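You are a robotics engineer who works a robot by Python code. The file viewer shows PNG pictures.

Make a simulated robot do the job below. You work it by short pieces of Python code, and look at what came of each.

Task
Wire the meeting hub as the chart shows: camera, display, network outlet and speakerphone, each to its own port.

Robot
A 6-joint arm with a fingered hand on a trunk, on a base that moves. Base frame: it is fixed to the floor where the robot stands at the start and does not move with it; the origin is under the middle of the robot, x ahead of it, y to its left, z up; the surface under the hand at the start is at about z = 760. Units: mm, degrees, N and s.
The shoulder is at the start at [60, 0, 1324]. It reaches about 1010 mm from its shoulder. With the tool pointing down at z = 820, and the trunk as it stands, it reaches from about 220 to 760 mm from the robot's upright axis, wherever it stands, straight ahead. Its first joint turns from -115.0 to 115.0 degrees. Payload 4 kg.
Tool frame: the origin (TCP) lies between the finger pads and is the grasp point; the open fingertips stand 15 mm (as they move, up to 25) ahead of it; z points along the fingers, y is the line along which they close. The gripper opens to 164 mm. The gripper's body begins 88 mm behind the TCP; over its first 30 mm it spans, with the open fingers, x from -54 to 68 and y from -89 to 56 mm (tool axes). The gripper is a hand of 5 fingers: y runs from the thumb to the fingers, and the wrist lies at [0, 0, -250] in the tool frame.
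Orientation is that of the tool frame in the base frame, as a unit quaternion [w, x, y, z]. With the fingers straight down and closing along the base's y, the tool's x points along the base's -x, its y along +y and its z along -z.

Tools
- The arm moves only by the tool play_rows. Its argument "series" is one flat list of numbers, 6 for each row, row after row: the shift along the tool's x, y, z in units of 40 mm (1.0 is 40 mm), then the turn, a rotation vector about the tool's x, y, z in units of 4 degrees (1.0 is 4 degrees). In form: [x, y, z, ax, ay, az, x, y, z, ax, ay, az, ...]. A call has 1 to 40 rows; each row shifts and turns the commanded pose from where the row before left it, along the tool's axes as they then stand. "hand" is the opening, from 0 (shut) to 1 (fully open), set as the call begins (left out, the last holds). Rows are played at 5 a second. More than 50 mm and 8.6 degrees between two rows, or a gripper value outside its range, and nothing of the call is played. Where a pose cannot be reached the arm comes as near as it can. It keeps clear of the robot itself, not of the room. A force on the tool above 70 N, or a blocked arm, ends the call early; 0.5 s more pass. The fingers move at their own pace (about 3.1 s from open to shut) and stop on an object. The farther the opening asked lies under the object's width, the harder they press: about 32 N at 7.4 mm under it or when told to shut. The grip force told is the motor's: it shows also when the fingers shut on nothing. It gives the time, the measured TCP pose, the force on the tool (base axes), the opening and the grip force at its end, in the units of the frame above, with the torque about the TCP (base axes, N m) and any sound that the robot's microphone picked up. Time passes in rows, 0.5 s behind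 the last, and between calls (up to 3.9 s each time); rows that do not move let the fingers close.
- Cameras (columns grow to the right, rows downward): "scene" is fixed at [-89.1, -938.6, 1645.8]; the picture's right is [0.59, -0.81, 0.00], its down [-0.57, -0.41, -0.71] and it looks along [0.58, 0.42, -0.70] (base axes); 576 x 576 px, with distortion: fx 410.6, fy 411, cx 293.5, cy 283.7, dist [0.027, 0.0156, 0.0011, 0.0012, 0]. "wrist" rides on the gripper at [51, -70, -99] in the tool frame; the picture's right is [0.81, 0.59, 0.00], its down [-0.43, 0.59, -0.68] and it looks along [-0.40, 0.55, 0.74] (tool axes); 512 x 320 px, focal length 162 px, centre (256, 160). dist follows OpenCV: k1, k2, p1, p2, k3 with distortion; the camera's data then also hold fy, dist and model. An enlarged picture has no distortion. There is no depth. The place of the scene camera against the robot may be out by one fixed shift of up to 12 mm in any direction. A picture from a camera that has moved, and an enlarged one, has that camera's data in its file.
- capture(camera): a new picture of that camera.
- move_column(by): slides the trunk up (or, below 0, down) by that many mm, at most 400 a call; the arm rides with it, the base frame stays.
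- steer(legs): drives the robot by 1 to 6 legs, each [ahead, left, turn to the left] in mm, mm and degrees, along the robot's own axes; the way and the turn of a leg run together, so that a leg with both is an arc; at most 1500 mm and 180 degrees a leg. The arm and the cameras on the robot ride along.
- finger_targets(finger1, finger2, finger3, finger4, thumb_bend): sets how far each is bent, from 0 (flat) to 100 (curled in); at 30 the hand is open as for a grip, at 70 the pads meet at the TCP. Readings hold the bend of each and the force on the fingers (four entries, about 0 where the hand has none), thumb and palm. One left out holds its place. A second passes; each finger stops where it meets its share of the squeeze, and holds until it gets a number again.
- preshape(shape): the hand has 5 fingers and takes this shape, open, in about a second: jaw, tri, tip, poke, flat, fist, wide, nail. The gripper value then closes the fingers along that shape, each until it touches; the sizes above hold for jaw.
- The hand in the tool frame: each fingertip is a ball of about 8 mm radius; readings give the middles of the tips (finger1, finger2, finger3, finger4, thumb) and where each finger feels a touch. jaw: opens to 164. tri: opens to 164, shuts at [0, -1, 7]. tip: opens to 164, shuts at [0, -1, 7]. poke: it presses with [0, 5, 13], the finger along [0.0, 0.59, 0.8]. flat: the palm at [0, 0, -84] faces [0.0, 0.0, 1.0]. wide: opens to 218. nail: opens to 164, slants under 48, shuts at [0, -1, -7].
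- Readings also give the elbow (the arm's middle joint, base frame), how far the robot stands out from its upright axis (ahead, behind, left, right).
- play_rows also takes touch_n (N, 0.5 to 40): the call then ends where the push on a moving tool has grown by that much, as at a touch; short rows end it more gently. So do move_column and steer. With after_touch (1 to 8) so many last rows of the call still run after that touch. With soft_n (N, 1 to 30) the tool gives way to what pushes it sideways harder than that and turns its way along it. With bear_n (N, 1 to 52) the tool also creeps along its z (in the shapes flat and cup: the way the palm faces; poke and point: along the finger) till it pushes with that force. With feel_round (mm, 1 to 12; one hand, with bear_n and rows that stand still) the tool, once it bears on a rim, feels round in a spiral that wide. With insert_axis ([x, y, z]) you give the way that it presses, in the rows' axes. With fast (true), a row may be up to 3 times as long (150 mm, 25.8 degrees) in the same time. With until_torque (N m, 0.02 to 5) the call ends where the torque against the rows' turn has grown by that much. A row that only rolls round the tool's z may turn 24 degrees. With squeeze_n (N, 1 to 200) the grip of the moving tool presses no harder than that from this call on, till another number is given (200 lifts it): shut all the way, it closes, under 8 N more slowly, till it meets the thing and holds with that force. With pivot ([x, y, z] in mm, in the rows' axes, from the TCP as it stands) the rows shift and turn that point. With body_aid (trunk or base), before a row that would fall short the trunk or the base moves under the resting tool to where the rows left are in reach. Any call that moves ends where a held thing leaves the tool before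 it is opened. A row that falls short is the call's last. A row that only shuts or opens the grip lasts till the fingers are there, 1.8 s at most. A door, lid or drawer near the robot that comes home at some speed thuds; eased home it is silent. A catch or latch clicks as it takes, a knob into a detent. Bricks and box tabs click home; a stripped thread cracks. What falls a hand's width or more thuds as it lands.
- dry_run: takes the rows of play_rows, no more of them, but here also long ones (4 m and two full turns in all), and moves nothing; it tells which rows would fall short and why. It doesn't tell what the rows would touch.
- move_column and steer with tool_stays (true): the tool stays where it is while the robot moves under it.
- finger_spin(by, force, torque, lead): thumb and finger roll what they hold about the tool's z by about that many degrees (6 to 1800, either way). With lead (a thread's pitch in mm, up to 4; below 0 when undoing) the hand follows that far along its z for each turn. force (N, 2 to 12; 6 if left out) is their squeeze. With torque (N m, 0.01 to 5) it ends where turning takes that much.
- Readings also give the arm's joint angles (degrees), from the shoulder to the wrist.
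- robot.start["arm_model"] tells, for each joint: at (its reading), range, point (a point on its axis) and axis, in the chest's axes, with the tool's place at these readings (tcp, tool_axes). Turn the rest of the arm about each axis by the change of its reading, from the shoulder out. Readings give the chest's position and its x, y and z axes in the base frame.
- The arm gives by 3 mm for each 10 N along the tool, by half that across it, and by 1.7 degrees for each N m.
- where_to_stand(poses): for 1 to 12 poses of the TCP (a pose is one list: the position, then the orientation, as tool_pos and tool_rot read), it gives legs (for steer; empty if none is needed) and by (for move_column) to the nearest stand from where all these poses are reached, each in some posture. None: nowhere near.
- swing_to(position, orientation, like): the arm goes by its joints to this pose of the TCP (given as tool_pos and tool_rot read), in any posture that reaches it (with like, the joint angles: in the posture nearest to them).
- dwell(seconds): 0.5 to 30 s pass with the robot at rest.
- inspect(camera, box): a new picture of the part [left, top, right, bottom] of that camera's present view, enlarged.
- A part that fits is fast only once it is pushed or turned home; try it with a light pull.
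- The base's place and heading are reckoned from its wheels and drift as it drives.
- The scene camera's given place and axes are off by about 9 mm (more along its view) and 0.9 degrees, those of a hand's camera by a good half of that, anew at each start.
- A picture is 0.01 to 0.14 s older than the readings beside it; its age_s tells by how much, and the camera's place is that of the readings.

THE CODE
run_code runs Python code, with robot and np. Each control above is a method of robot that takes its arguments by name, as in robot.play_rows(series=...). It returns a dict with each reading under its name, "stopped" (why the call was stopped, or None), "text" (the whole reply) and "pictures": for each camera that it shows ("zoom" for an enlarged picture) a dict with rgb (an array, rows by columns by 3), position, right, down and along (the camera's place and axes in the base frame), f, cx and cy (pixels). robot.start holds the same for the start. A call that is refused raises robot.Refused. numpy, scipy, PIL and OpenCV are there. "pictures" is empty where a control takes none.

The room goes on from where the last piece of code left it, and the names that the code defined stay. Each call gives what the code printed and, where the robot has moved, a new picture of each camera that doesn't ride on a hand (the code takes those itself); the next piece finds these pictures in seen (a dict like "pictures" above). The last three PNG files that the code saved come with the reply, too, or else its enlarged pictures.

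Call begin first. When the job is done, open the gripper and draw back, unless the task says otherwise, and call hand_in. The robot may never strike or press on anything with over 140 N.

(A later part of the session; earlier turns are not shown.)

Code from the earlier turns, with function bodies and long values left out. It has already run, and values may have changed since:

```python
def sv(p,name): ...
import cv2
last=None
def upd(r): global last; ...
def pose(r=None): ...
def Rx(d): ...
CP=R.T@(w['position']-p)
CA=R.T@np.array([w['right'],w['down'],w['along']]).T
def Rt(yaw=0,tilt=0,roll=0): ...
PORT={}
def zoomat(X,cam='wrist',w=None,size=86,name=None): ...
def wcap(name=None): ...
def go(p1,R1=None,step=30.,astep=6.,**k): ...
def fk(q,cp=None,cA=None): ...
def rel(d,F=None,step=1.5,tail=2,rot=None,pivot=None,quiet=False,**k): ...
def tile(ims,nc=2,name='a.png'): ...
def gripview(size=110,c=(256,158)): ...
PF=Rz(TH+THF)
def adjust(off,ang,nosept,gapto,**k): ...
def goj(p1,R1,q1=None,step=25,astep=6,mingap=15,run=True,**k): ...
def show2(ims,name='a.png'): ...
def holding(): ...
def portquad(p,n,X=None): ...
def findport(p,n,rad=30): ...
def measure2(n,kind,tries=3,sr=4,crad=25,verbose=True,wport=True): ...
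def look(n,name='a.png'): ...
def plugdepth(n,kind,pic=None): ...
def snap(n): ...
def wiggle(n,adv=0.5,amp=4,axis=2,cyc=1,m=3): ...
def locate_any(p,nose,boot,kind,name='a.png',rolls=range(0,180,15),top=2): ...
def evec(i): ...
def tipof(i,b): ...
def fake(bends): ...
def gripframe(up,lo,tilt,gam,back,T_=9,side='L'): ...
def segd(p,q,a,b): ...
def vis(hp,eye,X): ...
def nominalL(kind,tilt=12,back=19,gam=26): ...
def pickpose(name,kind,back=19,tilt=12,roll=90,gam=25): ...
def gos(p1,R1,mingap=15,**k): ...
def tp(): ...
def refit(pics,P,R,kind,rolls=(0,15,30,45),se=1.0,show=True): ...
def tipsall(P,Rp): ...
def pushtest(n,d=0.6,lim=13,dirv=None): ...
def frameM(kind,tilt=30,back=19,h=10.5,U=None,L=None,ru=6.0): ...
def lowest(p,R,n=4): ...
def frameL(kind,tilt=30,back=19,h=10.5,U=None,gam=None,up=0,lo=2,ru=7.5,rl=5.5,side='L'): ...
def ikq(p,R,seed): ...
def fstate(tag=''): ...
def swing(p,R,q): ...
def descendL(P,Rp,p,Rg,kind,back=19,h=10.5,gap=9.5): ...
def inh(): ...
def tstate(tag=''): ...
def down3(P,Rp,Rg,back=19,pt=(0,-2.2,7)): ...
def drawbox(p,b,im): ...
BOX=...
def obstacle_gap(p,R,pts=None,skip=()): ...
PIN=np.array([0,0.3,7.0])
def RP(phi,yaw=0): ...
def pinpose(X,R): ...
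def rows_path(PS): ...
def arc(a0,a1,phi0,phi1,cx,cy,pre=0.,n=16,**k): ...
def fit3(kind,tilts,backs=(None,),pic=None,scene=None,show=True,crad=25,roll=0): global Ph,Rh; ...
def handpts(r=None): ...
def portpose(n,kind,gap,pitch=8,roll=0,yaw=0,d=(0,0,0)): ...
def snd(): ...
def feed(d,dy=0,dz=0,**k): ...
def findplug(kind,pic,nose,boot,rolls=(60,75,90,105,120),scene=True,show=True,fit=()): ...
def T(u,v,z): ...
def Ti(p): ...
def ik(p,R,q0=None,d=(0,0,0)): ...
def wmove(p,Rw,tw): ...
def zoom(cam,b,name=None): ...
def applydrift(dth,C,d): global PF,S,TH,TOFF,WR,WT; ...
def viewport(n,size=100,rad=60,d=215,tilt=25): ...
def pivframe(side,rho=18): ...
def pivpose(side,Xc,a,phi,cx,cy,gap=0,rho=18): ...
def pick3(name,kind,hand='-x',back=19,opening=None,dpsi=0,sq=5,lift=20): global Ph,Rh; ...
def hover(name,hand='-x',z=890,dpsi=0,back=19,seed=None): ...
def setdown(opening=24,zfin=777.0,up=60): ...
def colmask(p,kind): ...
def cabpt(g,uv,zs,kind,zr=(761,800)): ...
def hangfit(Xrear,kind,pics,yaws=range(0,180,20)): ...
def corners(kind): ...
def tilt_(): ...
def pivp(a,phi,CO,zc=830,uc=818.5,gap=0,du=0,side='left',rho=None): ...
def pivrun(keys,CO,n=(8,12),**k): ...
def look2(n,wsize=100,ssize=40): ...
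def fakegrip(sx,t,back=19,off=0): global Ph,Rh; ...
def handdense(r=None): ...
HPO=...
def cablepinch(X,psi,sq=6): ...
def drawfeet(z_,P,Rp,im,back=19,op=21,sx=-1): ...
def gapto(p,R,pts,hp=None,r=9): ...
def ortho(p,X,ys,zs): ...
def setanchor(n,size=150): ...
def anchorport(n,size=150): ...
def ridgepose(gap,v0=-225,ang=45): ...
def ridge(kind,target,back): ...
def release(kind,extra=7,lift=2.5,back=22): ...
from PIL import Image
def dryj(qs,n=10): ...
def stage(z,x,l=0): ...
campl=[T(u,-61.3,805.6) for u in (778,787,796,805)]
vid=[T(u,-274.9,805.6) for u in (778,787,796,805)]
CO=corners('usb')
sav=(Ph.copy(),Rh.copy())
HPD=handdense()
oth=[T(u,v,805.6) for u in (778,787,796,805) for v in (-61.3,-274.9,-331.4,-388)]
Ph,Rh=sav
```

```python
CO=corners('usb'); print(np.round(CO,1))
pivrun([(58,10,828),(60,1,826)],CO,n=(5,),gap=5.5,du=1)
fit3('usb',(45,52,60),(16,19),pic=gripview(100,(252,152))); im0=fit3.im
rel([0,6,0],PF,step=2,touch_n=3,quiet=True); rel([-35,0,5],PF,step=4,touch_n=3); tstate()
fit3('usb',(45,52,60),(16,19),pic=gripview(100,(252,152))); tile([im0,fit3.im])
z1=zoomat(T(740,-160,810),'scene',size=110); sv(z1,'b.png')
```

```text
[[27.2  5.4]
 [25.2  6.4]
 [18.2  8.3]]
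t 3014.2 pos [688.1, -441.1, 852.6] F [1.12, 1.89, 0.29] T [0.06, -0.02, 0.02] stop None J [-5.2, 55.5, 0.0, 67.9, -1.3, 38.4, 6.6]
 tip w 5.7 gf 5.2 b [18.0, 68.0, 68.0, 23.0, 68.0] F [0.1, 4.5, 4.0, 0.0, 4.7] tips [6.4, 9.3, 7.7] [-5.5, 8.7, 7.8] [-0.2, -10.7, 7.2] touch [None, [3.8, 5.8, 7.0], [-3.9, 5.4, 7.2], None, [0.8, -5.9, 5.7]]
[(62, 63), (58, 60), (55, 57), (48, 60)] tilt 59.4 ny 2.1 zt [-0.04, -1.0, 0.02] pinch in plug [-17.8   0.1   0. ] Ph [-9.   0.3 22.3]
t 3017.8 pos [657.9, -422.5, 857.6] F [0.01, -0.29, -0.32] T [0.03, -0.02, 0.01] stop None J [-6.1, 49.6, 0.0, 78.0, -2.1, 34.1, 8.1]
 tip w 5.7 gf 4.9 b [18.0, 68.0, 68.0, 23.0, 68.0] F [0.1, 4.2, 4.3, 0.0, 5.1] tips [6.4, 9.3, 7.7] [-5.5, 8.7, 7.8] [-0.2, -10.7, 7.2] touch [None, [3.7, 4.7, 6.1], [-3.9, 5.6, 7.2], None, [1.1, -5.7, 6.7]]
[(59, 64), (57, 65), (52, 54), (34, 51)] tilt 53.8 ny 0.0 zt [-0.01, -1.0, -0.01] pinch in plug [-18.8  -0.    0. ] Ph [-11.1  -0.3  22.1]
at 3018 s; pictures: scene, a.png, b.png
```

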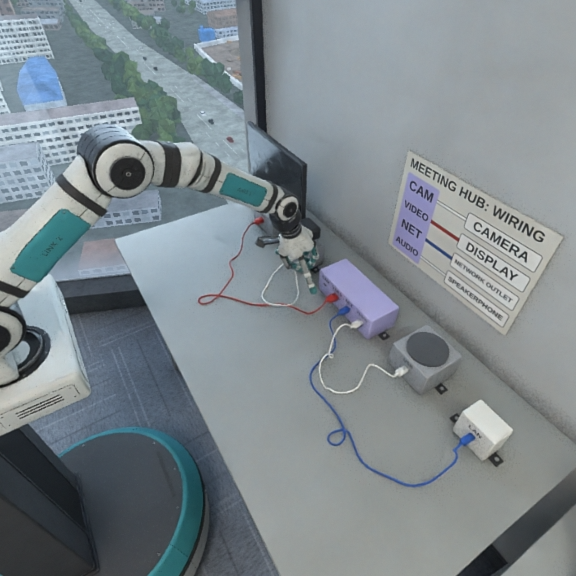

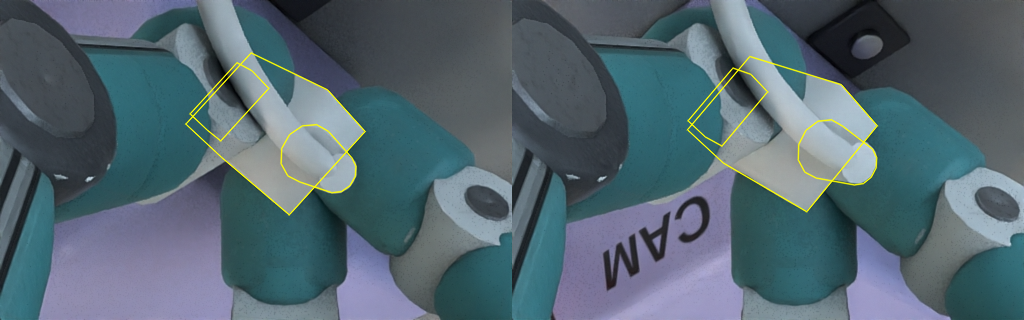

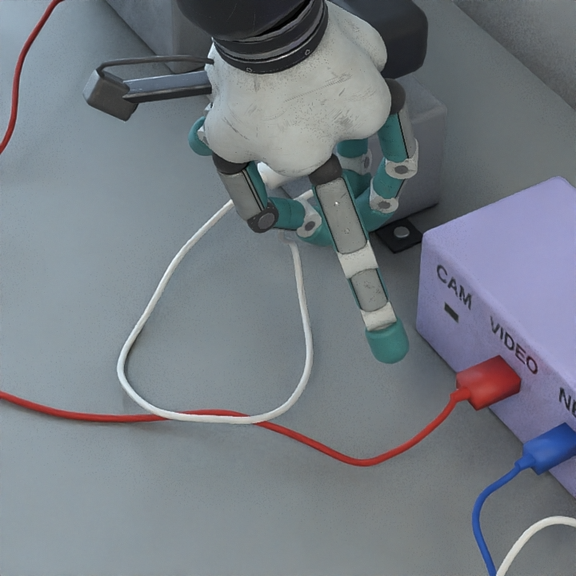

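```python
gos(T(735,-170,850),Rt(-90),step=8,astep=4,mingap=6,quiet=True)
gos(T(735,-170,815),Rt(-90),step=6,mingap=6,touch_n=3)
for sq in (8,12,16,20):
    upd(robot.play_rows(series=[0]*6*5,hand=0,squeeze_n=sq)); tstate(str(sq))
    fit3('usb',(50,57),(18,),pic=gripview(100,(252,152)))
    if abs((Rh.T@(PIN-Ph))[1])>3.5: break
z1=zoomat(T(720,-160,800),'scene',size=100); show2([fit3.im,z1['rgb']])
```

```text
t 3021.4 pos [617.4, -415.6, 814.5] F [0.1, 0.3, -0.2] T [-0.01, -0.03, -0.03] stop None J [-5.2, 58.5, 0.0, 66.2, 0.0, 55.2, 5.4]
   err [-0.6  0.7 -0.5] [0.  0.  0.1]
8 tip w 5.9 gf 8.1 b [20.0, 69.0, 69.0, 27.0, 68.0] F [0.1, 6.3, 6.4, 0.0, 7.8] tips [6.8, 8.3, 7.7] [-5.5, 8.7, 7.8] [0.6, -10.9, 6.3] touch [None, [4.3, 4.7, 7.1], [-4.2, 5.3, 6.8], None, [0.4, -5.6, 5.8]]
[(58, 61), (53, 57)] tilt 53.6 ny 1.5 zt [-0.02, -1.0, 0.02] pinch in plug [-17.4  -0.3   0. ] Ph [-10.6  -0.2  20.8]
12 tip w 6.1 gf 12.4 b [20.0, 69.0, 69.0, 27.0, 68.0] F [0.0, 8.4, 8.6, 0.0, 11.0] tips [5.4, 8.1, 5.1] [-5.5, 8.7, 7.8] [-0.1, -10.2, 5.1] touch [None, [3.8, 5.0, 6.1], [-4.5, 4.9, 7.0], None, [0.6, -5.7, 5.9]]
[(59, 61), (57, 63)] tilt 54.4 ny 2.5 zt [-0.04, -1.0, 0.03] pinch in plug [-16.9  -0.5   0. ] Ph [-10.2   0.3  20.4]
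16 tip w 6.0 gf 16.0 b [20.0, 69.0, 69.0, 27.0, 68.0] F [0.1, 10.2, 11.6, 0.0, 14.4] tips [5.4, 8.1, 5.1] [-5.9, 7.8, 5.5] [-0.1, -10.2, 5.1] touch [None, [4.2, 4.9, 5.8], [-4.0, 4.9, 6.1], None, [0.2, -6.6, 6.1]]
[(57, 58), (55, 58)] tilt 54.5 ny 2.7 zt [-0.04, -1.0, 0.03] pinch in plug [-16.3  -0.6   0. ] Ph [-10.    0.2  20. ]
20 tip w 6.2 gf 20.2 b [20.0, 69.0, 69.0, 27.0, 68.0] F [0.1, 12.9, 13.8, 0.0, 18.2] tips [5.4, 8.1, 5.1] [-5.9, 7.8, 5.5] [-0.1, -10.2, 5.1] touch [None, [4.0, 5.3, 5.6], [-4.4, 4.7, 5.5], None, [-0.9, -6.0, 5.4]]
[(58, 62), (55, 57)] tilt 54.4 ny 1.2 zt [-0.03, -1.0, 0.01] pinch in plug [-16.2  -0.7   0. ] Ph [-10.   -0.3  19.8]
at 3026 s; pictures: scene, a.png
```

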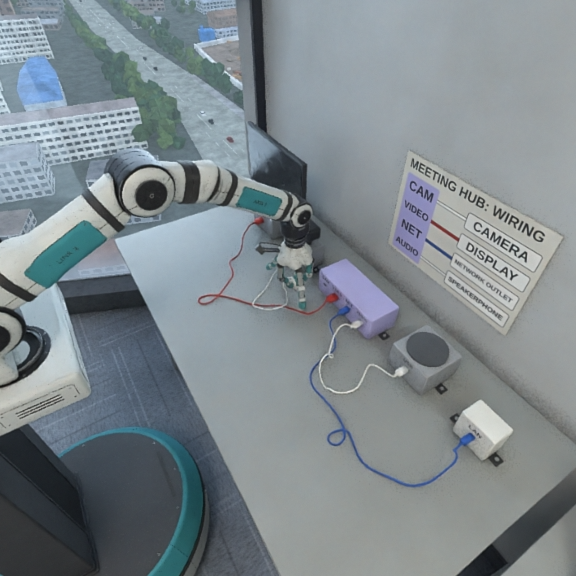

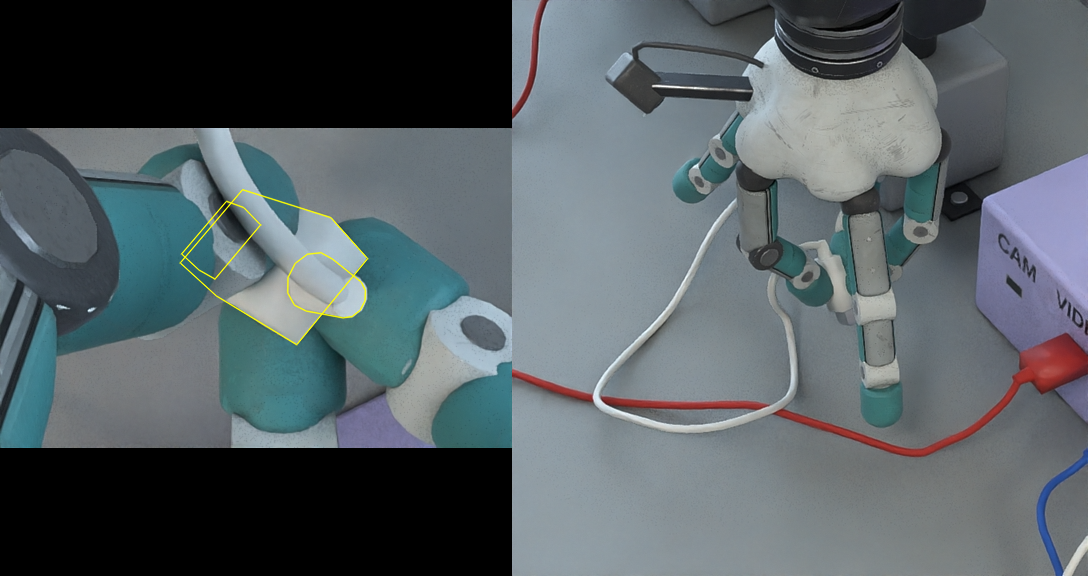

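```python
if Rh[1,2]>0: Rh=Rh@Rx(180)
gos(T(700,-180,900),Rt(-90),step=10,quiet=True)
p1,R1=portpose('CAM','usb',90,pitch=15,d=(0,0,80))
q1=ikq(p1,R1,[-17,60,0,95,-122,70,-25]); print(q1.round(),Ti(p1))
q0=np.array(last['joint angles']); HPD=handdense()
for t in np.linspace(0,1,9):
    p,R=fk(q0+(q1-q0)*t); print(Ti(p).round(), (PF.T@R)[:,2].round(2),(PF.T@R)[:,0].round(2),obstacle_gap(p,R,HPD),round(np.linalg.norm(p-campl[0])))
```

```text
[ -21.   50.    0.  111. -117.   69.  -25.] [ 691.3 -214.5  892.9]
[ 701. -183.  901.] [ 0.  0. -1.] [-0.  1.  0.] (95.5, 'f2pip', 'camhead') 173
[ 668. -218.  876.] [-0.1 -0.2 -1. ] [-0.2  0.9 -0.2] (88.4, 'f1tip', 'table') 204
[ 646. -252.  864.] [-0.1 -0.4 -0.9] [-0.5  0.8 -0.3] (68.0, 'f1tip', 'table') 239
[ 637. -280.  864.] [-0.  -0.6 -0.8] [-0.7  0.6 -0.4] (66.1, 'f1tip', 'table') 267
[ 639. -298.  871.] [ 0.1 -0.8 -0.6] [-0.9  0.3 -0.4] (78.7, 'f1tip', 'table') 282
[ 650. -302.  880.] [ 0.2 -0.8 -0.5] [-0.9 -0.1 -0.4] (91.4, 'f2pip', 'table') 283
[ 666. -289.  889.] [ 0.4 -0.8 -0.4] [-0.9 -0.4 -0.2] (94.4, 'f2pip', 'table') 267
[ 681. -259.  894.] [ 0.6 -0.7 -0.3] [-0.8 -0.6 -0.1] (92.6, 'f4tip', 'hub') 237
[ 691. -214.  893.] [ 0.8 -0.6 -0.2] [-0.6 -0.8  0.1] (78.1, 'f4tip', 'camhead') 196
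at 3028 s; pictures: scene
```

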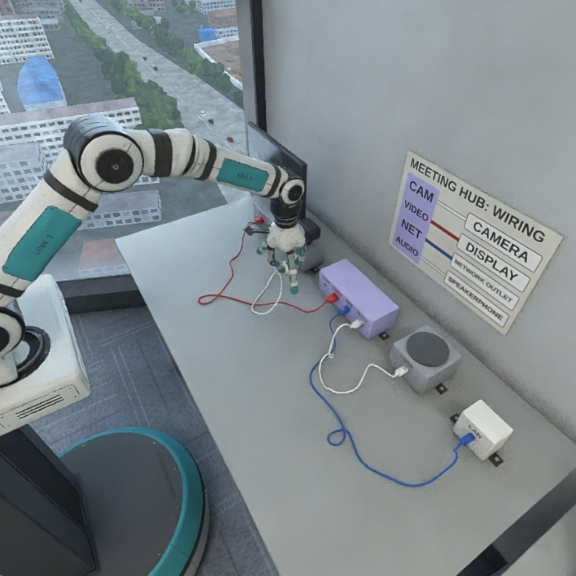

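```python
goj(p1,R1,q1=q1,step=15,astep=5); tstate()
fit3('usb',(50,57),(17,),pic=gripview(100,(252,152)),show=False)
w=wcap(); z1=zoomat(T(700,-190,820),'scene',size=130); show2([w['rgb'],z1['rgb']])
g=zoomat(PORT['CAM'],'wrist',w=w,size=110); tile([g['rgb'],fit3.im],name='b.png')
```

```text
goj to [ -21.   50.    0.  111. -117.   69.  -25.] rows 33 gap (64.5, 'f1tip', 'table')
t 3035.4 pos [560.6, -442.5, 892.1] F [0.05, 0.46, -0.31] T [0.03, -0.01, 0.02] stop None J [-20.7, 49.5, 0.0, 111.1, -117.1, 68.7, -24.4]
   err [-0.5 -0.9 -0.8]
 tip w 6.3 gf 19.8 b [20.0, 69.0, 69.0, 27.0, 68.0] F [0.0, 13.4, 14.4, 0.0, 18.2] tips [5.4, 8.1, 5.1] [-5.9, 7.8, 5.5] [-0.1, -10.2, 5.1] touch [None, [3.3, 5.1, 6.0], [-4.2, 4.6, 6.3], None, [0.5, -5.2, 5.7]]
[(49, 52), (39, 47)] tilt 55.2 ny 3.7 zt [-0.05, -1.0, 0.04] pinch in plug [-15.1  -0.6  -0. ] Ph [-9.1  0.4 19. ]
at 3035 s; pictures: scene, a.png, b.png
```

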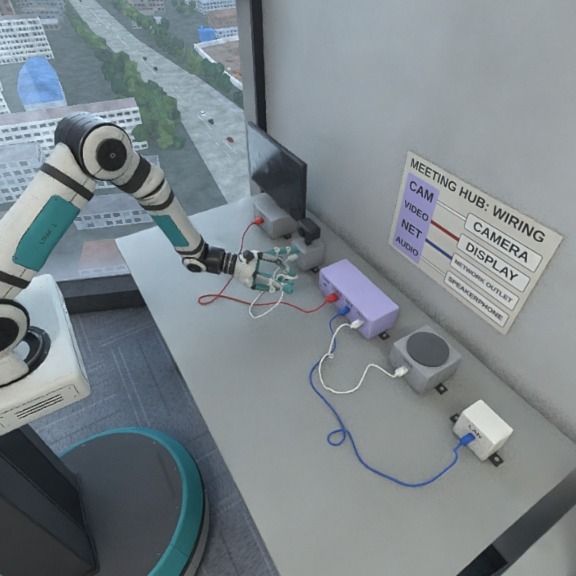

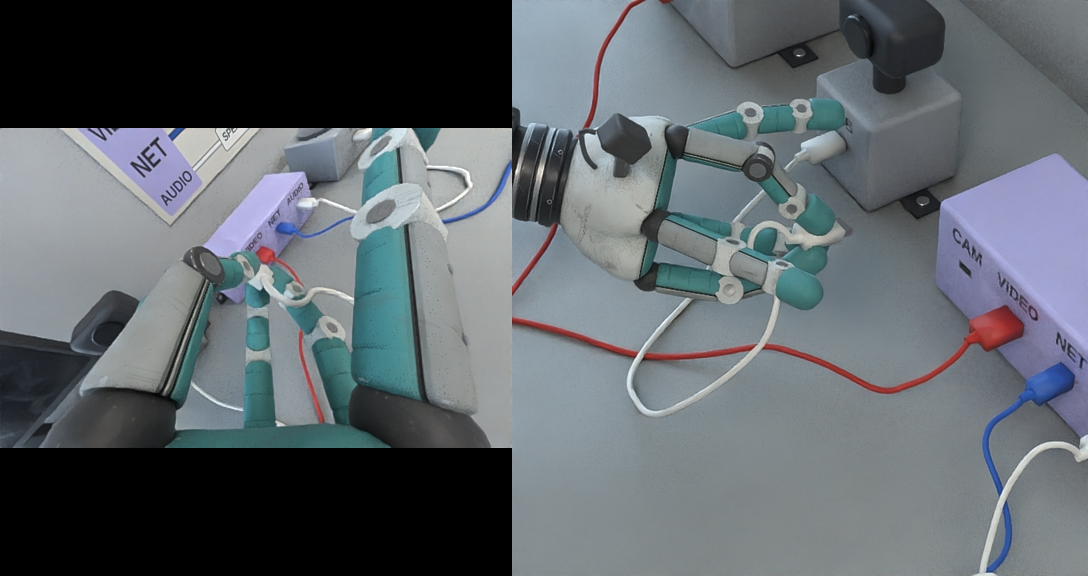

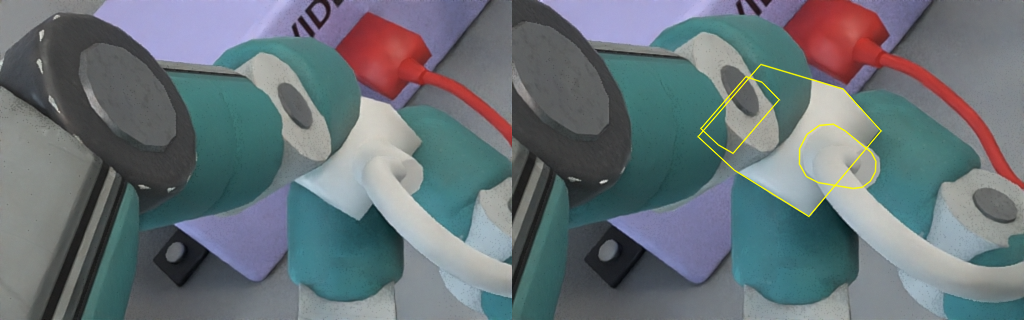

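```python
Ph,Rh=Ph,Rh
HPD=handdense(); w=wcap()
for gap,d in [(45,(0,30,14)),(45,(0,36,20)),(40,(0,26,8)),(55,(0,40,20)),(45,(0,30,30)),(30,(0,0,8)),(14,(0,0,4))]:
    p,R=portpose('CAM','usb',gap,pitch=8,d=d); x=R.T@(PORT['CAM']-p)-CP; c=CA.T@x
    print(gap,d,'px',(256+161.7*c[0]/c[2]).round(),(160+161.7*c[1]/c[2]).round(),obstacle_gap(p,R,HPD),obstacle_gap(p,R,HPD,skip=('table',)),gapto(p,R,oth,HPD))
Image.fromarray(cv2.resize(w['rgb'],None,fx=2,fy=2,interpolation=cv2.INTER_CUBIC)).save('a.png')
```

```text
45 (0, 30, 14) px 250.0 123.0 (12.4, 'palm90', 'table') (18.2, 'f4tip', 'cambase') (43.4, 'f4L1_0.25')
45 (0, 36, 20) px 256.0 123.0 (17.4, 'f4tip', 'cambase') (17.4, 'f4tip', 'cambase') (44.1, 'f4L1_0.25')
40 (0, 26, 8) px 247.0 122.0 (6.4, 'palm90', 'table') (17.1, 'f4tip', 'cambase') (41.3, 'f4L1_0.25')
55 (0, 40, 20) px 254.0 119.0 (18.4, 'palm90', 'table') (24.1, 'f4tip', 'cambase') (43.8, 'f4dip')
45 (0, 30, 30) px 257.0 131.0 (26.6, 'f4tip', 'cambase') (26.6, 'f4tip', 'cambase') (55.5, 'f4L1_0.25')
30 (0, 0, 8) px 236.0 140.0 (6.4, 'palm90', 'table') (31.5, 'f4tip', 'hub') (42.0, 'f2tip')
14 (0, 0, 4) px 240.0 142.0 (2.4, 'palm90', 'table') (28.1, 'f3tip', 'hub') (36.8, 'f2tip')
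at 3035 s; pictures: a.png
```

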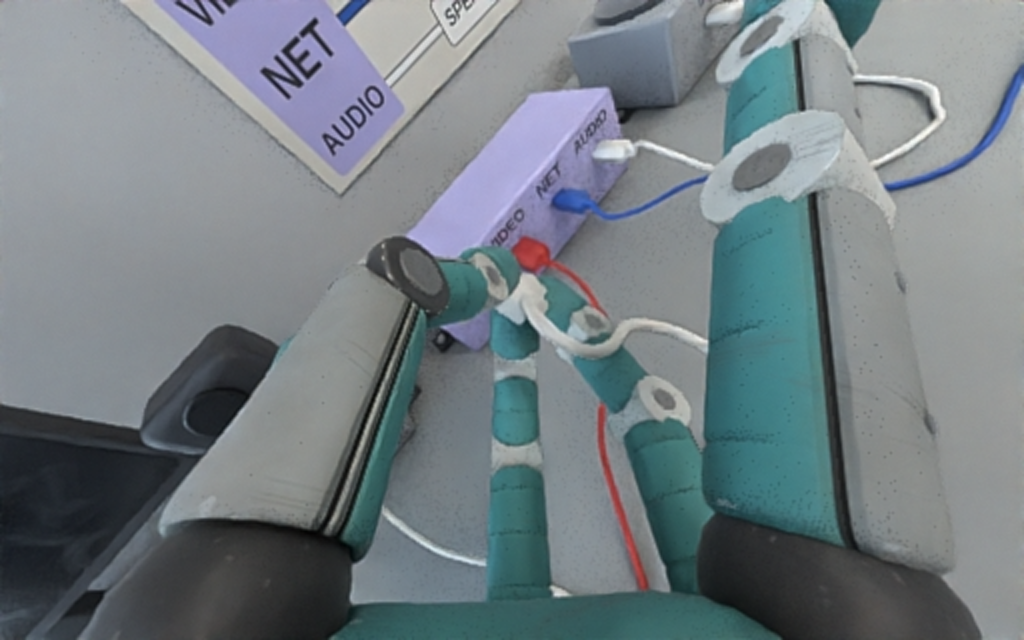

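```python
p,R=portpose('CAM','usb',52,pitch=8,d=(0,39,15)); print(obstacle_gap(p,R,HPD),obstacle_gap(p,R,HPD,skip=('table',)),gapto(p,R,oth,HPD))
pm=p+PF@np.array([-15,-5,25.]); goj(pm,R,q1=ikq(pm,R,last['joint angles']),step=8,astep=3,mingap=10)
gos(p,R,mingap=5,step=4,touch_n=3,tail=3); tstate()
g,Q=setanchor('CAM')
im=g['rgb'].copy(); cv2.polylines(im,[np.round((Q-.5)*16).astype(np.int32)],True,(255,0,0),1,cv2.LINE_AA,4)
z1=zoomat(T(740,-190,800),'scene',size=100); show2([im,z1['rgb']])
```

```text
(13.4, 'palm90', 'table') (19.8, 'f4tip', 'cambase') (39.7, 'f4dip')
goj to [ -24.   63.    0.   99. -119.   77.  -17.] rows 9 gap (38.4, 'palm90', 'table')
t 3037.7 pos [595.4, -417.3, 849.3] F [-0.22, 0.31, -0.44] T [-0.01, 0.0, -0.01] stop None J [-23.7, 62.3, 0.0, 99.9, -118.2, 76.8, -17.3]
   err [0.  1.4 0.6]
t 3040.1 pos [612.5, -421.1, 823.5] F [-0.13, 0.15, -0.36] T [-0.03, -0.01, -0.06] stop None J [-23.1, 67.3, 0.0, 94.1, -119.1, 76.6, -17.9]
   err [ 1.3 -1.5 -0.2] [-0.1  0.2  0.3]
 tip w 6.3 gf 19.6 b [20.0, 69.0, 69.0, 27.0, 68.0] F [0.1, 13.5, 14.5, 0.0, 18.0] tips [5.4, 8.1, 5.1] [-5.9, 7.8, 5.5] [-0.1, -10.2, 5.1] touch [None, [3.3, 4.9, 5.6], [-3.6, 5.1, 6.1], None, [-0.1, -5.5, 5.9]]
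port seen at [ 0.  -0.6  0.4]
at 3040 s; pictures: scene, a.png
```

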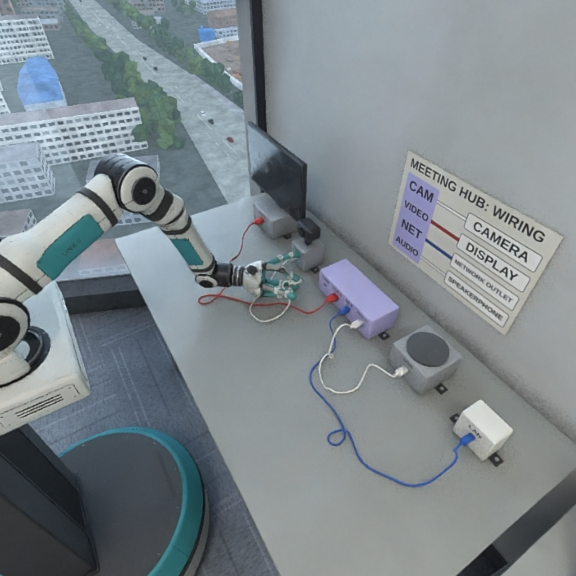

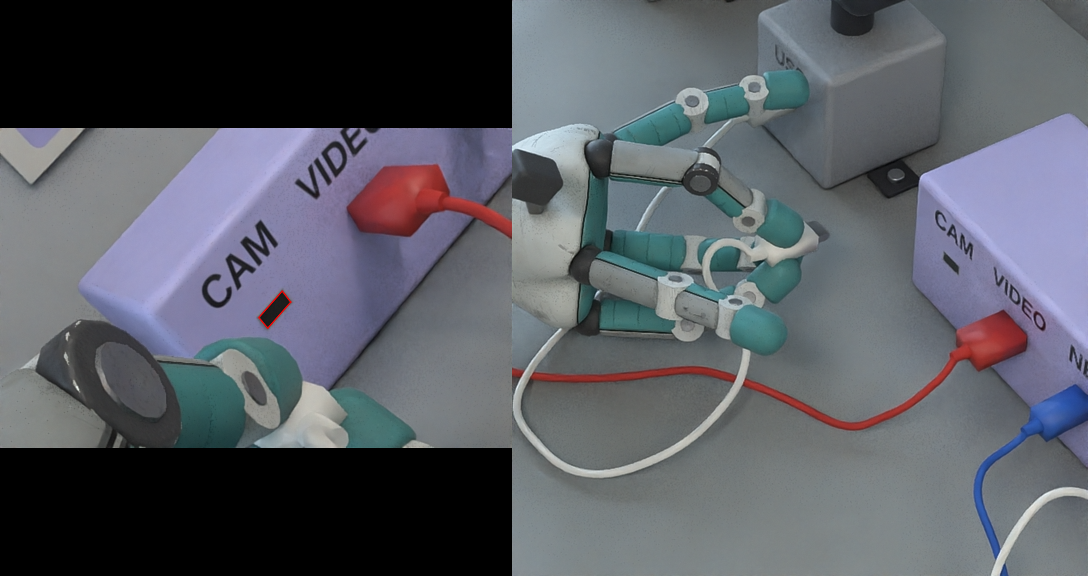

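```python
p,R=portpose('CAM','usb',45,pitch=9,d=(0,3,13)); gos(p,R,mingap=5,step=5,touch_n=3,quiet=True)
p,R=portpose('CAM','usb',17,pitch=9,d=(0,0,6)); print(obstacle_gap(p,R,HPD)); go(p,R,step=4,touch_n=3,tail=3)
off,ang,npt=measure3('CAM','usb',tries=4)
```

```text
(6.3, 'palm90', 'table')
t 3044.5 pos [628.1, -468.0, 815.1] F [0.01, -0.19, -0.17] T [-0.02, 0.01, -0.01] stop None J [-17.9, 69.3, 0.0, 89.6, -123.2, 72.9, -20.2]
   err [-1.2  0.9 -0.2] [-0.2  0.4  0.1]
fit (105, 98) ypr [ 1.6  6.5 -0.6] change [-0.5 -2.9  1.8] touch in plug [array([-16. ,  -3. ,  -7.9]), array([-11. ,   1.8,  -7.2]), array([-14.1,  -0.8,   3.9])] tool z in plug [ 80. -60.  -0.] ff [0.0, 13.6, 14.6, 0.0, 18.1, 0.0]
anchor 0.75 [-0.  -0.7  0.2]
nose-port [-18.9   2.8   8.8] resid [0.09, 0.09] | kin [-19.2   2.    9.1] | roll,pitch,yaw [-0.7  6.5  1.9]
at 3045 s; pictures: scene, a.png
```

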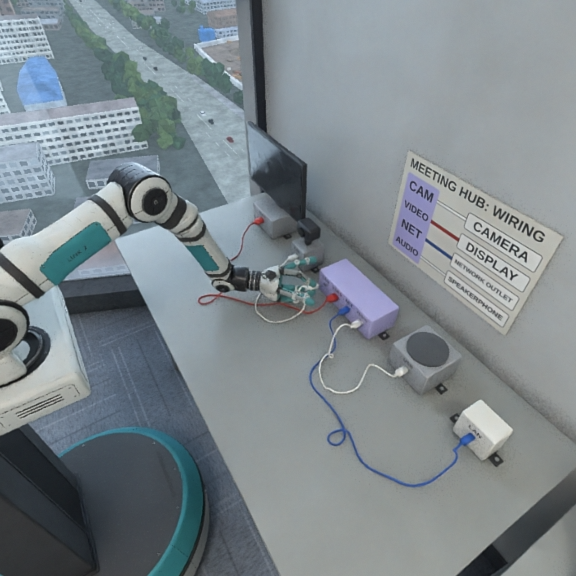

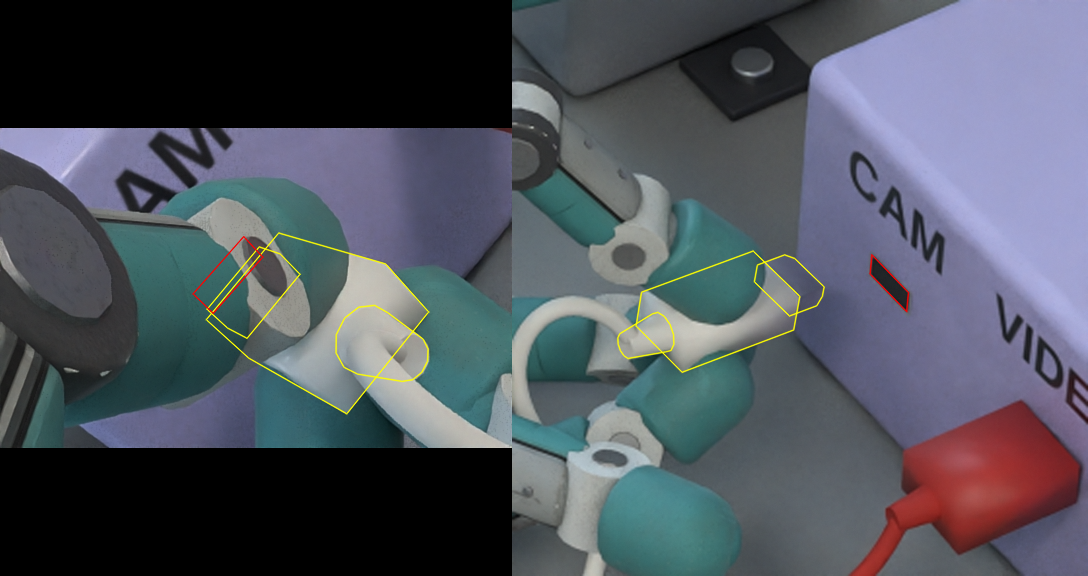

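```python
adjust(off,ang-[0,7.8,0],npt,7,touch_n=3)
off,ang,npt=measure3('CAM','usb',tries=4)
p,R=pose(); print(obstacle_gap(p,R,HPD),obstacle_gap(p,R,HPD,skip=('table',)),last['finger forces'])
```

```text
t 3046.9 pos [640.0, -474.9, 808.5] F [-0.12, 0.1, -0.12] T [-0.04, -0.02, -0.01] stop None J [-17.8, 71.0, 0.0, 85.5, -120.3, 70.9, -22.9]
fit (122, 117) ypr [-1.4  6.7 -0.9] change [-0.9 -0.9 -1.3] touch in plug [array([-15.7,  -3.6,  -8. ]), array([-11.9,   3. ,  -7.6]), array([-13.5,  -0.8,   3.5])] tool z in plug [ 82. -58.  -2.] ff [0.0, 13.6, 14.6, 0.0, 18.1, 0.0]
anchor 0.71 [-0.  -0.5  1.2]
nose-port [-7.3 -0.5  0.9] resid [0.12, 0.12] | kin [-6.8 -1.   2. ] | roll,pitch,yaw [-0.9  6.7 -1.1]
(2.2, 'palm90', 'table') (19.1, 'f3tip', 'hub') [0.0, 13.6, 14.6, 0.0, 18.1, 0.0]
at 3047 s; pictures: scene, a.png
```

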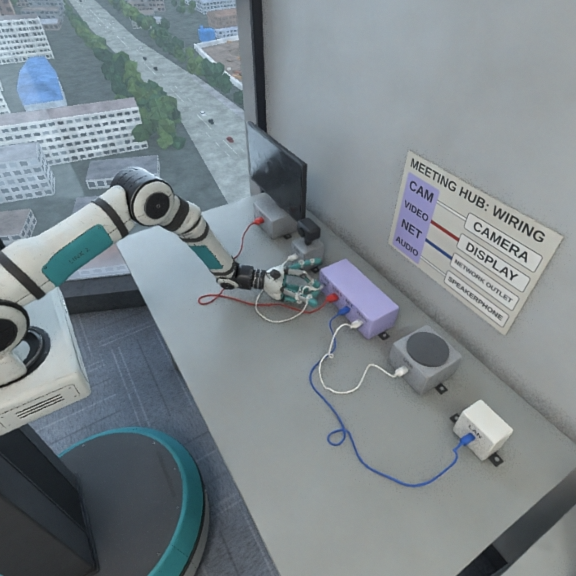

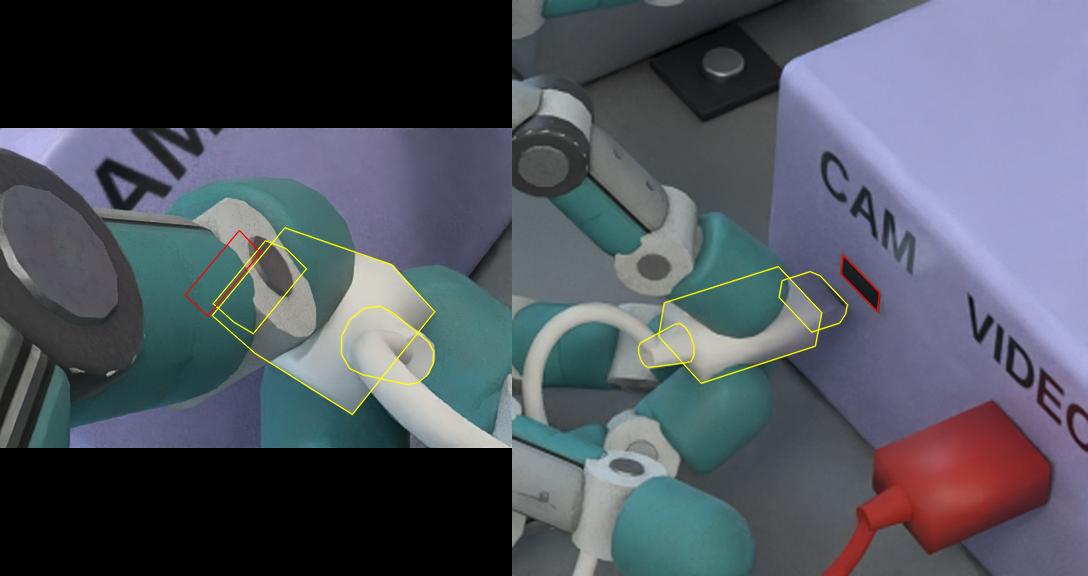

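```python
adjust(off,np.array([ang[0],0,ang[2]*0.5]),npt,2.5,touch_n=3)
feed.p0=pose()[0]
for i in range(11):
    F=feed(1)
    if snd() or np.linalg.norm(F)>6 or max(last['finger forces'][0],last['finger forces'][3])>2: break
look2('CAM')
```

```text
t 3048.3 pos [644.5, -476.1, 806.5] F [0.17, 0.09, -0.03] T [0.01, 0.02, 0.04] stop None J [-17.5, 71.0, 0.0, 85.0, -120.9, 70.0, -22.5]
pos [ 0.8  0.2 -0.8] F [-0.  -0.3  0.1] Tq [0.06, 0.01, 0.0] ff [0.1, 13.6, 14.5, 0.0, 18.0, 0.2] th [-0.1, -10.2, 5.1] []
pos [ 1.4  0.3 -0.8] F [-0.3  0.3  0.7] Tq [0.02, 0.01, 0.01] ff [0.0, 13.8, 14.3, 0.0, 18.7, 0.1] th [-0.1, -10.2, 5.1] []
pos [ 1.6  0.4 -0.8] F [-0.2  0.4  0.6] Tq [0.02, -0.0, 0.01] ff [0.1, 13.9, 14.4, 0.1, 18.8, 0.0] th [-0.1, -10.2, 5.1] []
pos [ 2.4 -0.  -0.7] F [-1.8 -0.7  0.8] Tq [-0.01, -0.06, -0.01] ff [0.0, 14.1, 14.4, 0.1, 19.1, 0.1] th [-0.1, -10.2, 5.1] []
pos [ 2.9 -0.3 -0.7] F [-2.5  0.3  1.1] Tq [0.0, -0.01, -0.03] ff [0.1, 14.2, 14.6, 0.0, 19.3, 0.0] th [-0.1, -10.2, 5.1] []
pos [ 4.8 -0.1 -0.8] F [-3.8  0.1  1.3] Tq [-0.01, -0.03, -0.02] ff [0.0, 14.4, 14.8, 0.0, 19.7, 0.1] th [-0.1, -10.2, 5.1] []
pos [ 5.4 -0.3 -0.9] F [-5.4  0.1  1.6] Tq [-0.02, -0.03, 0.0] ff [0.0, 14.7, 15.1, 0.0, 20.2, 0.0] th [-0.1, -10.2, 5.1] []
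pos [ 6.1 -0.5 -0.6] F [-7.4  0.   1.8] Tq [-0.02, -0.08, -0.06] ff [0.0, 15.6, 15.4, 0.0, 21.4, 0.1] th [-0.6, -8.5, 5.1] []
at 3060 s; pictures: scene, a.png
```

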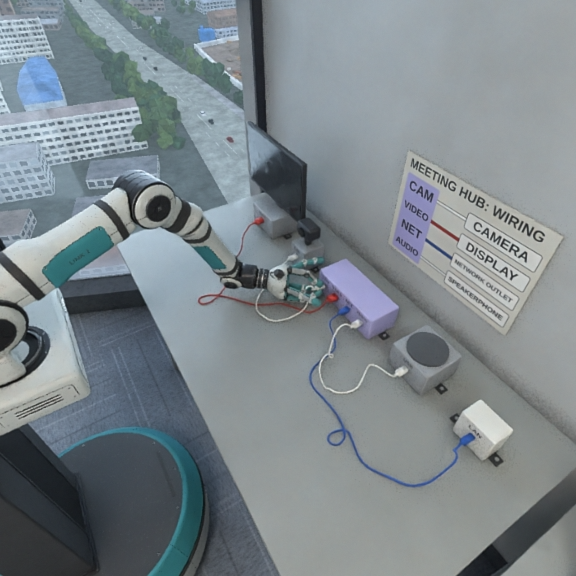

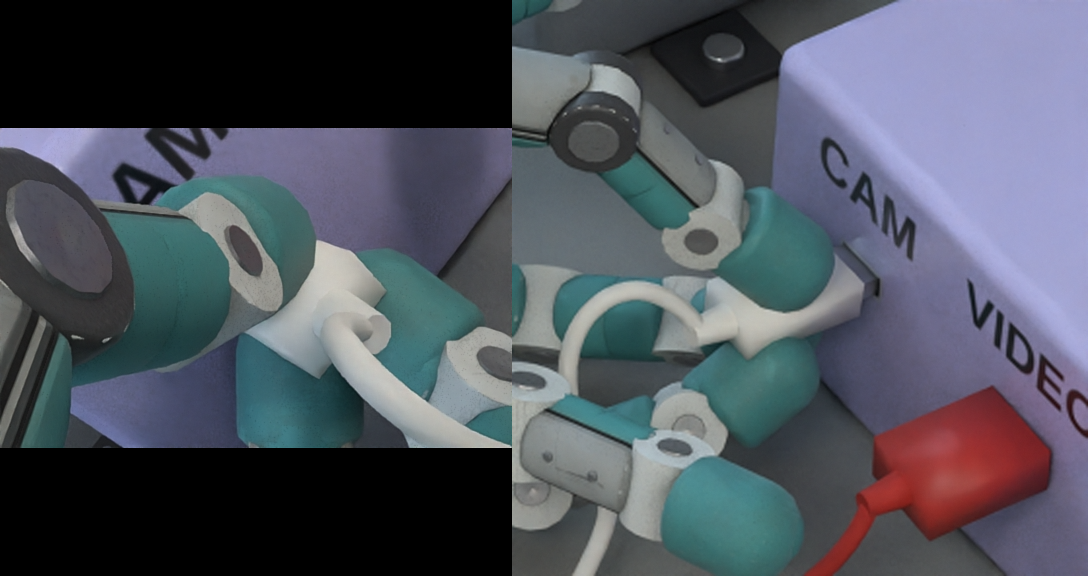

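```python
for i in range(12):
    F=feed(1,dy=float(np.clip(F[1]*0.15,-0.3,0.3)))
    if snd() or np.linalg.norm(F)>18 or max(last['finger forces'][0],last['finger forces'][3])>3: break
look2('CAM')
```

```text
pos [ 6.3  0.7 -1.3] F [-7.8 -0.3  2.2] Tq [0.02, -0.05, -0.03] ff [0.0, 15.7, 15.4, 0.0, 21.6, 0.0] th [-0.6, -8.5, 5.1] []
pos [ 6.7  0.5 -1.4] F [-9.4 -0.1  2.5] Tq [-0.0, -0.04, 0.03] ff [0.1, 16.0, 15.4, 0.1, 22.2, 0.0] th [-0.6, -8.5, 5.1] []
pos [ 8.1 -1.2 -1.1] F [-11.3   0.1   2.6] Tq [0.01, -0.07, -0.05] ff [0.1, 16.6, 15.6, 0.0, 23.1, 0.1] th [-0.6, -8.5, 5.1] []
pos [ 8.1 -1.2 -1.1] F [-11.3  -0.4   2.6] Tq [-0.02, -0.05, -0.03] ff [0.1, 16.5, 15.7, 0.0, 23.2, 0.1] th [-0.6, -8.5, 5.1] []
pos [11.7 -0.9 -2.3] F [-8.9  0.1  2.5] Tq [0.01, -0.08, -0.02] ff [0.0, 16.5, 15.9, 0.1, 22.7, 0.1] th [-0.6, -8.5, 5.1] ['heard: snap']
at 3068 s; pictures: scene, a.png
```

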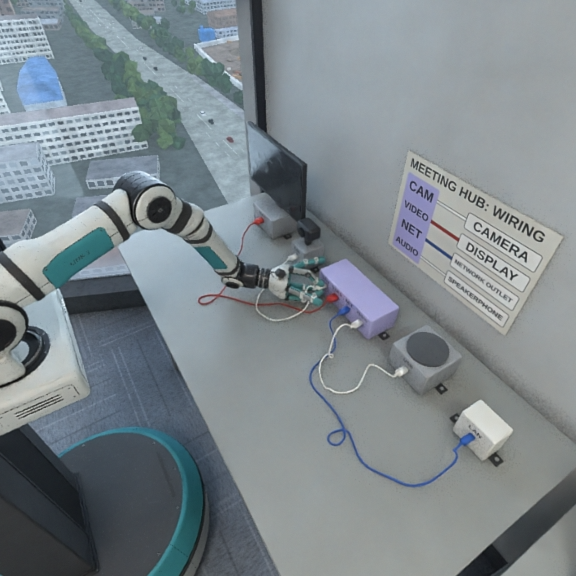

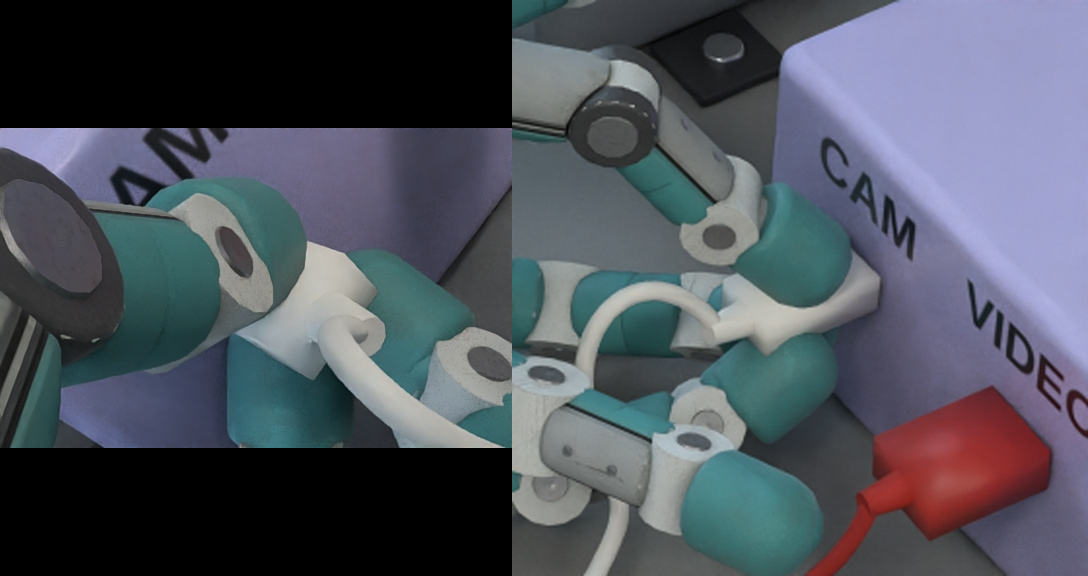

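```python
for i in range(4):
    F=feed(1)
    if np.linalg.norm(F)>14.5: break
s1=zoomat(PORT['CAM']-PF[:,0]*12,'scene',size=40)
F=feed(-4); F=feed(-2)
for i in range(12):
    if F[0]>2.6: break
    F=feed(-1)
s2=zoomat(PORT['CAM']-PF[:,0]*12,'scene',size=40)
tile([s1['rgb'],s2['rgb']])
```

```text
pos [11.6 -0.5 -2. ] F [-9.3 -0.   1.9] Tq [0.02, -0.06, -0.01] ff [0.0, 16.6, 15.9, 0.0, 22.6, 0.0] th [-0.6, -8.5, 5.1] []
pos [11.8 -0.5 -2.1] F [-9.8  0.8  1.7] Tq [-0.01, -0.03, -0.04] ff [0.0, 16.1, 16.3, 0.0, 22.7, 0.0] th [-0.6, -8.5, 5.1] []
pos [12.2 -0.5 -2.3] F [-13.1   0.    2.2] Tq [-0.02, -0.09, -0.07] ff [0.1, 16.7, 16.7, 0.1, 23.4, 0.0] th [-0.6, -8.5, 5.1] []
pos [12.7 -0.4 -2.7] F [-15.5   0.4   2.5] Tq [-0.01, -0.11, -0.09] ff [0.1, 17.2, 16.8, 0.0, 24.1, 0.0] th [-0.6, -8.5, 5.1] []
pos [11.5 -0.8 -0.8] F [-7.2  0.5  2.8] Tq [-0.01, -0.1, -0.01] ff [0.0, 15.8, 16.2, 0.1, 23.5, 0.1] th [-0.6, -8.5, 5.1] []
pos [11.2 -0.7 -0.7] F [-3.6  0.1  1. ] Tq [-0.01, -0.05, -0.02] ff [0.0, 15.3, 16.1, 0.1, 20.8, 0.1] th [-0.6, -8.5, 5.1] []
pos [11.3 -0.1 -1.6] F [-0.5  1.1  0.9] Tq [-0.05, -0.01, 0.01] ff [0.0, 15.6, 14.5, 0.0, 20.0, 0.0] th [-0.6, -8.5, 5.1] []
pos [11.1 -0.1 -1.5] F [2.9 1.7 0.4] Tq [0.0, -0.03, 0.0] ff [0.0, 15.7, 14.2, 0.0, 19.6, 0.1] th [0.5, -9.7, 5.9] []
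at 3082 s; pictures: scene, a.png
```

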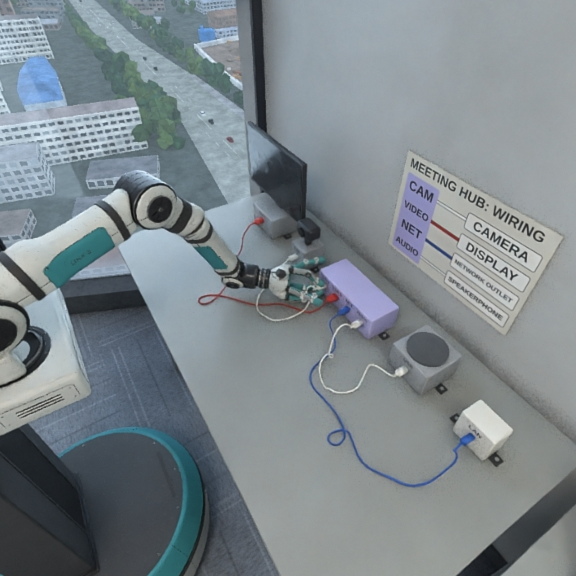

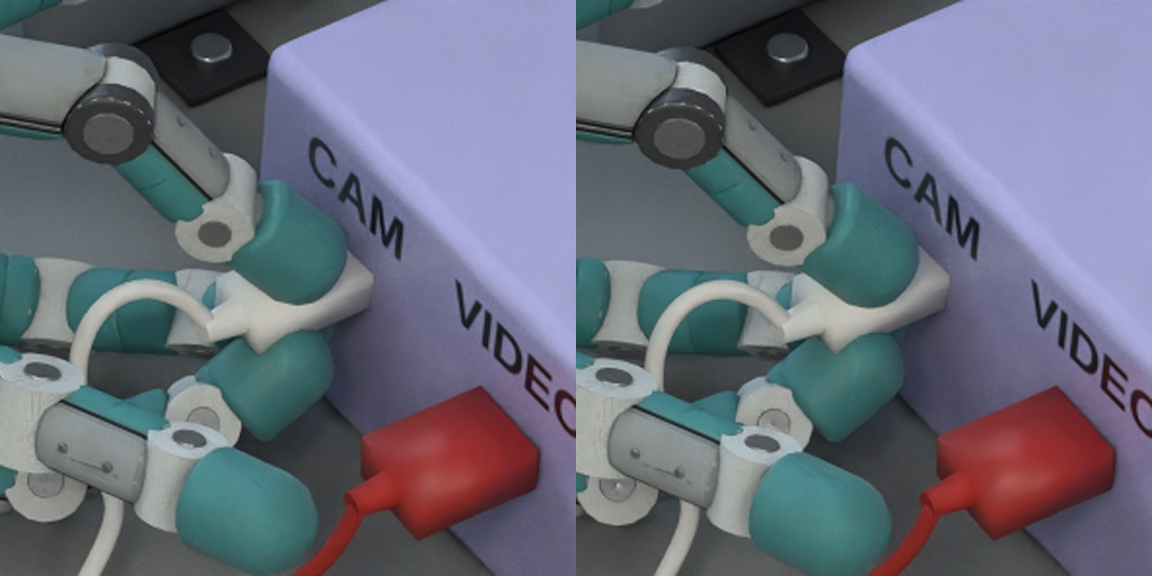

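```python
F=feed(1.0,dy=0.5,dz=0.3)
p,R=pose(); print('open-hand gap here',obstacle_gap(p,R,HPO,skip=('table',)))
release('usb',back=4)
HP2=handdense(); p,R=pose()
for d in [(-10,3,0),(-20,6,0),(-30,8,0),(-45,8,0),(-60,10,2),(-80,18,5),(-100,25,8)]:
    q=p+PF@np.array(d,float); print(d,obstacle_gap(q,R,HP2,skip=('table',)),gapto(q,R,oth,HP2))
look2('CAM',wsize=150,ssize=70)
```

```text
pos [11.1  0.1 -1.6] F [1.9 0.  0.8] Tq [-0.01, -0.06, -0.01] ff [0.0, 15.7, 13.9, 0.1, 19.7, 0.0] th [0.3, -10.1, 5.6] []
open-hand gap here (0.0, 'f3tip', 'hub')
open tip w 16.5 gf 0.0 b [0.0, 66.0, 66.0, 0.0, 66.0] F [0.0, 0.1, 0.1, 0.0, 0.0] tips [8.9, 13.2, 7.0] [-8.2, 13.1, 6.7] [0.4, -15.7, 6.1] touch [None, None, None, None, None]
[-0.1, -0.3, 0.0] [0.04, 0.0, 0.02]
t 3086.7 pos [653.2, -477.4, 806.0] F [0.17, 0.54, -0.18] T [0.0, 0.0, -0.03] stop None J [-17.3, 70.3, 0.0, 84.1, -119.6, 66.6, -24.3]
(-10, 3, 0) (5.4, 'f4dip', 'cambase') (38.2, 'f2tip')
(-20, 6, 0) (2.9, 'f4dip', 'cambase') (41.0, 'f4L1_0.75')
(-30, 8, 0) (2.5, 'f4L0_0.5', 'cambase') (39.4, 'f4L1_0.75')
(-45, 8, 0) (6.1, 'f4tip', 'cambase') (39.4, 'f4L1_0.25')
(-60, 10, 2) (14.0, 'f4tip', 'cambase') (39.8, 'f4L0_0.75')
(-80, 18, 5) (31.0, 'f4tip', 'cambase') (38.2, 'f4L0_0.25')
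(-100, 25, 8) (51.0, 'f4tip', 'cambase') (41.7, 'f4tip')
at 3087 s; pictures: scene, a.png
```

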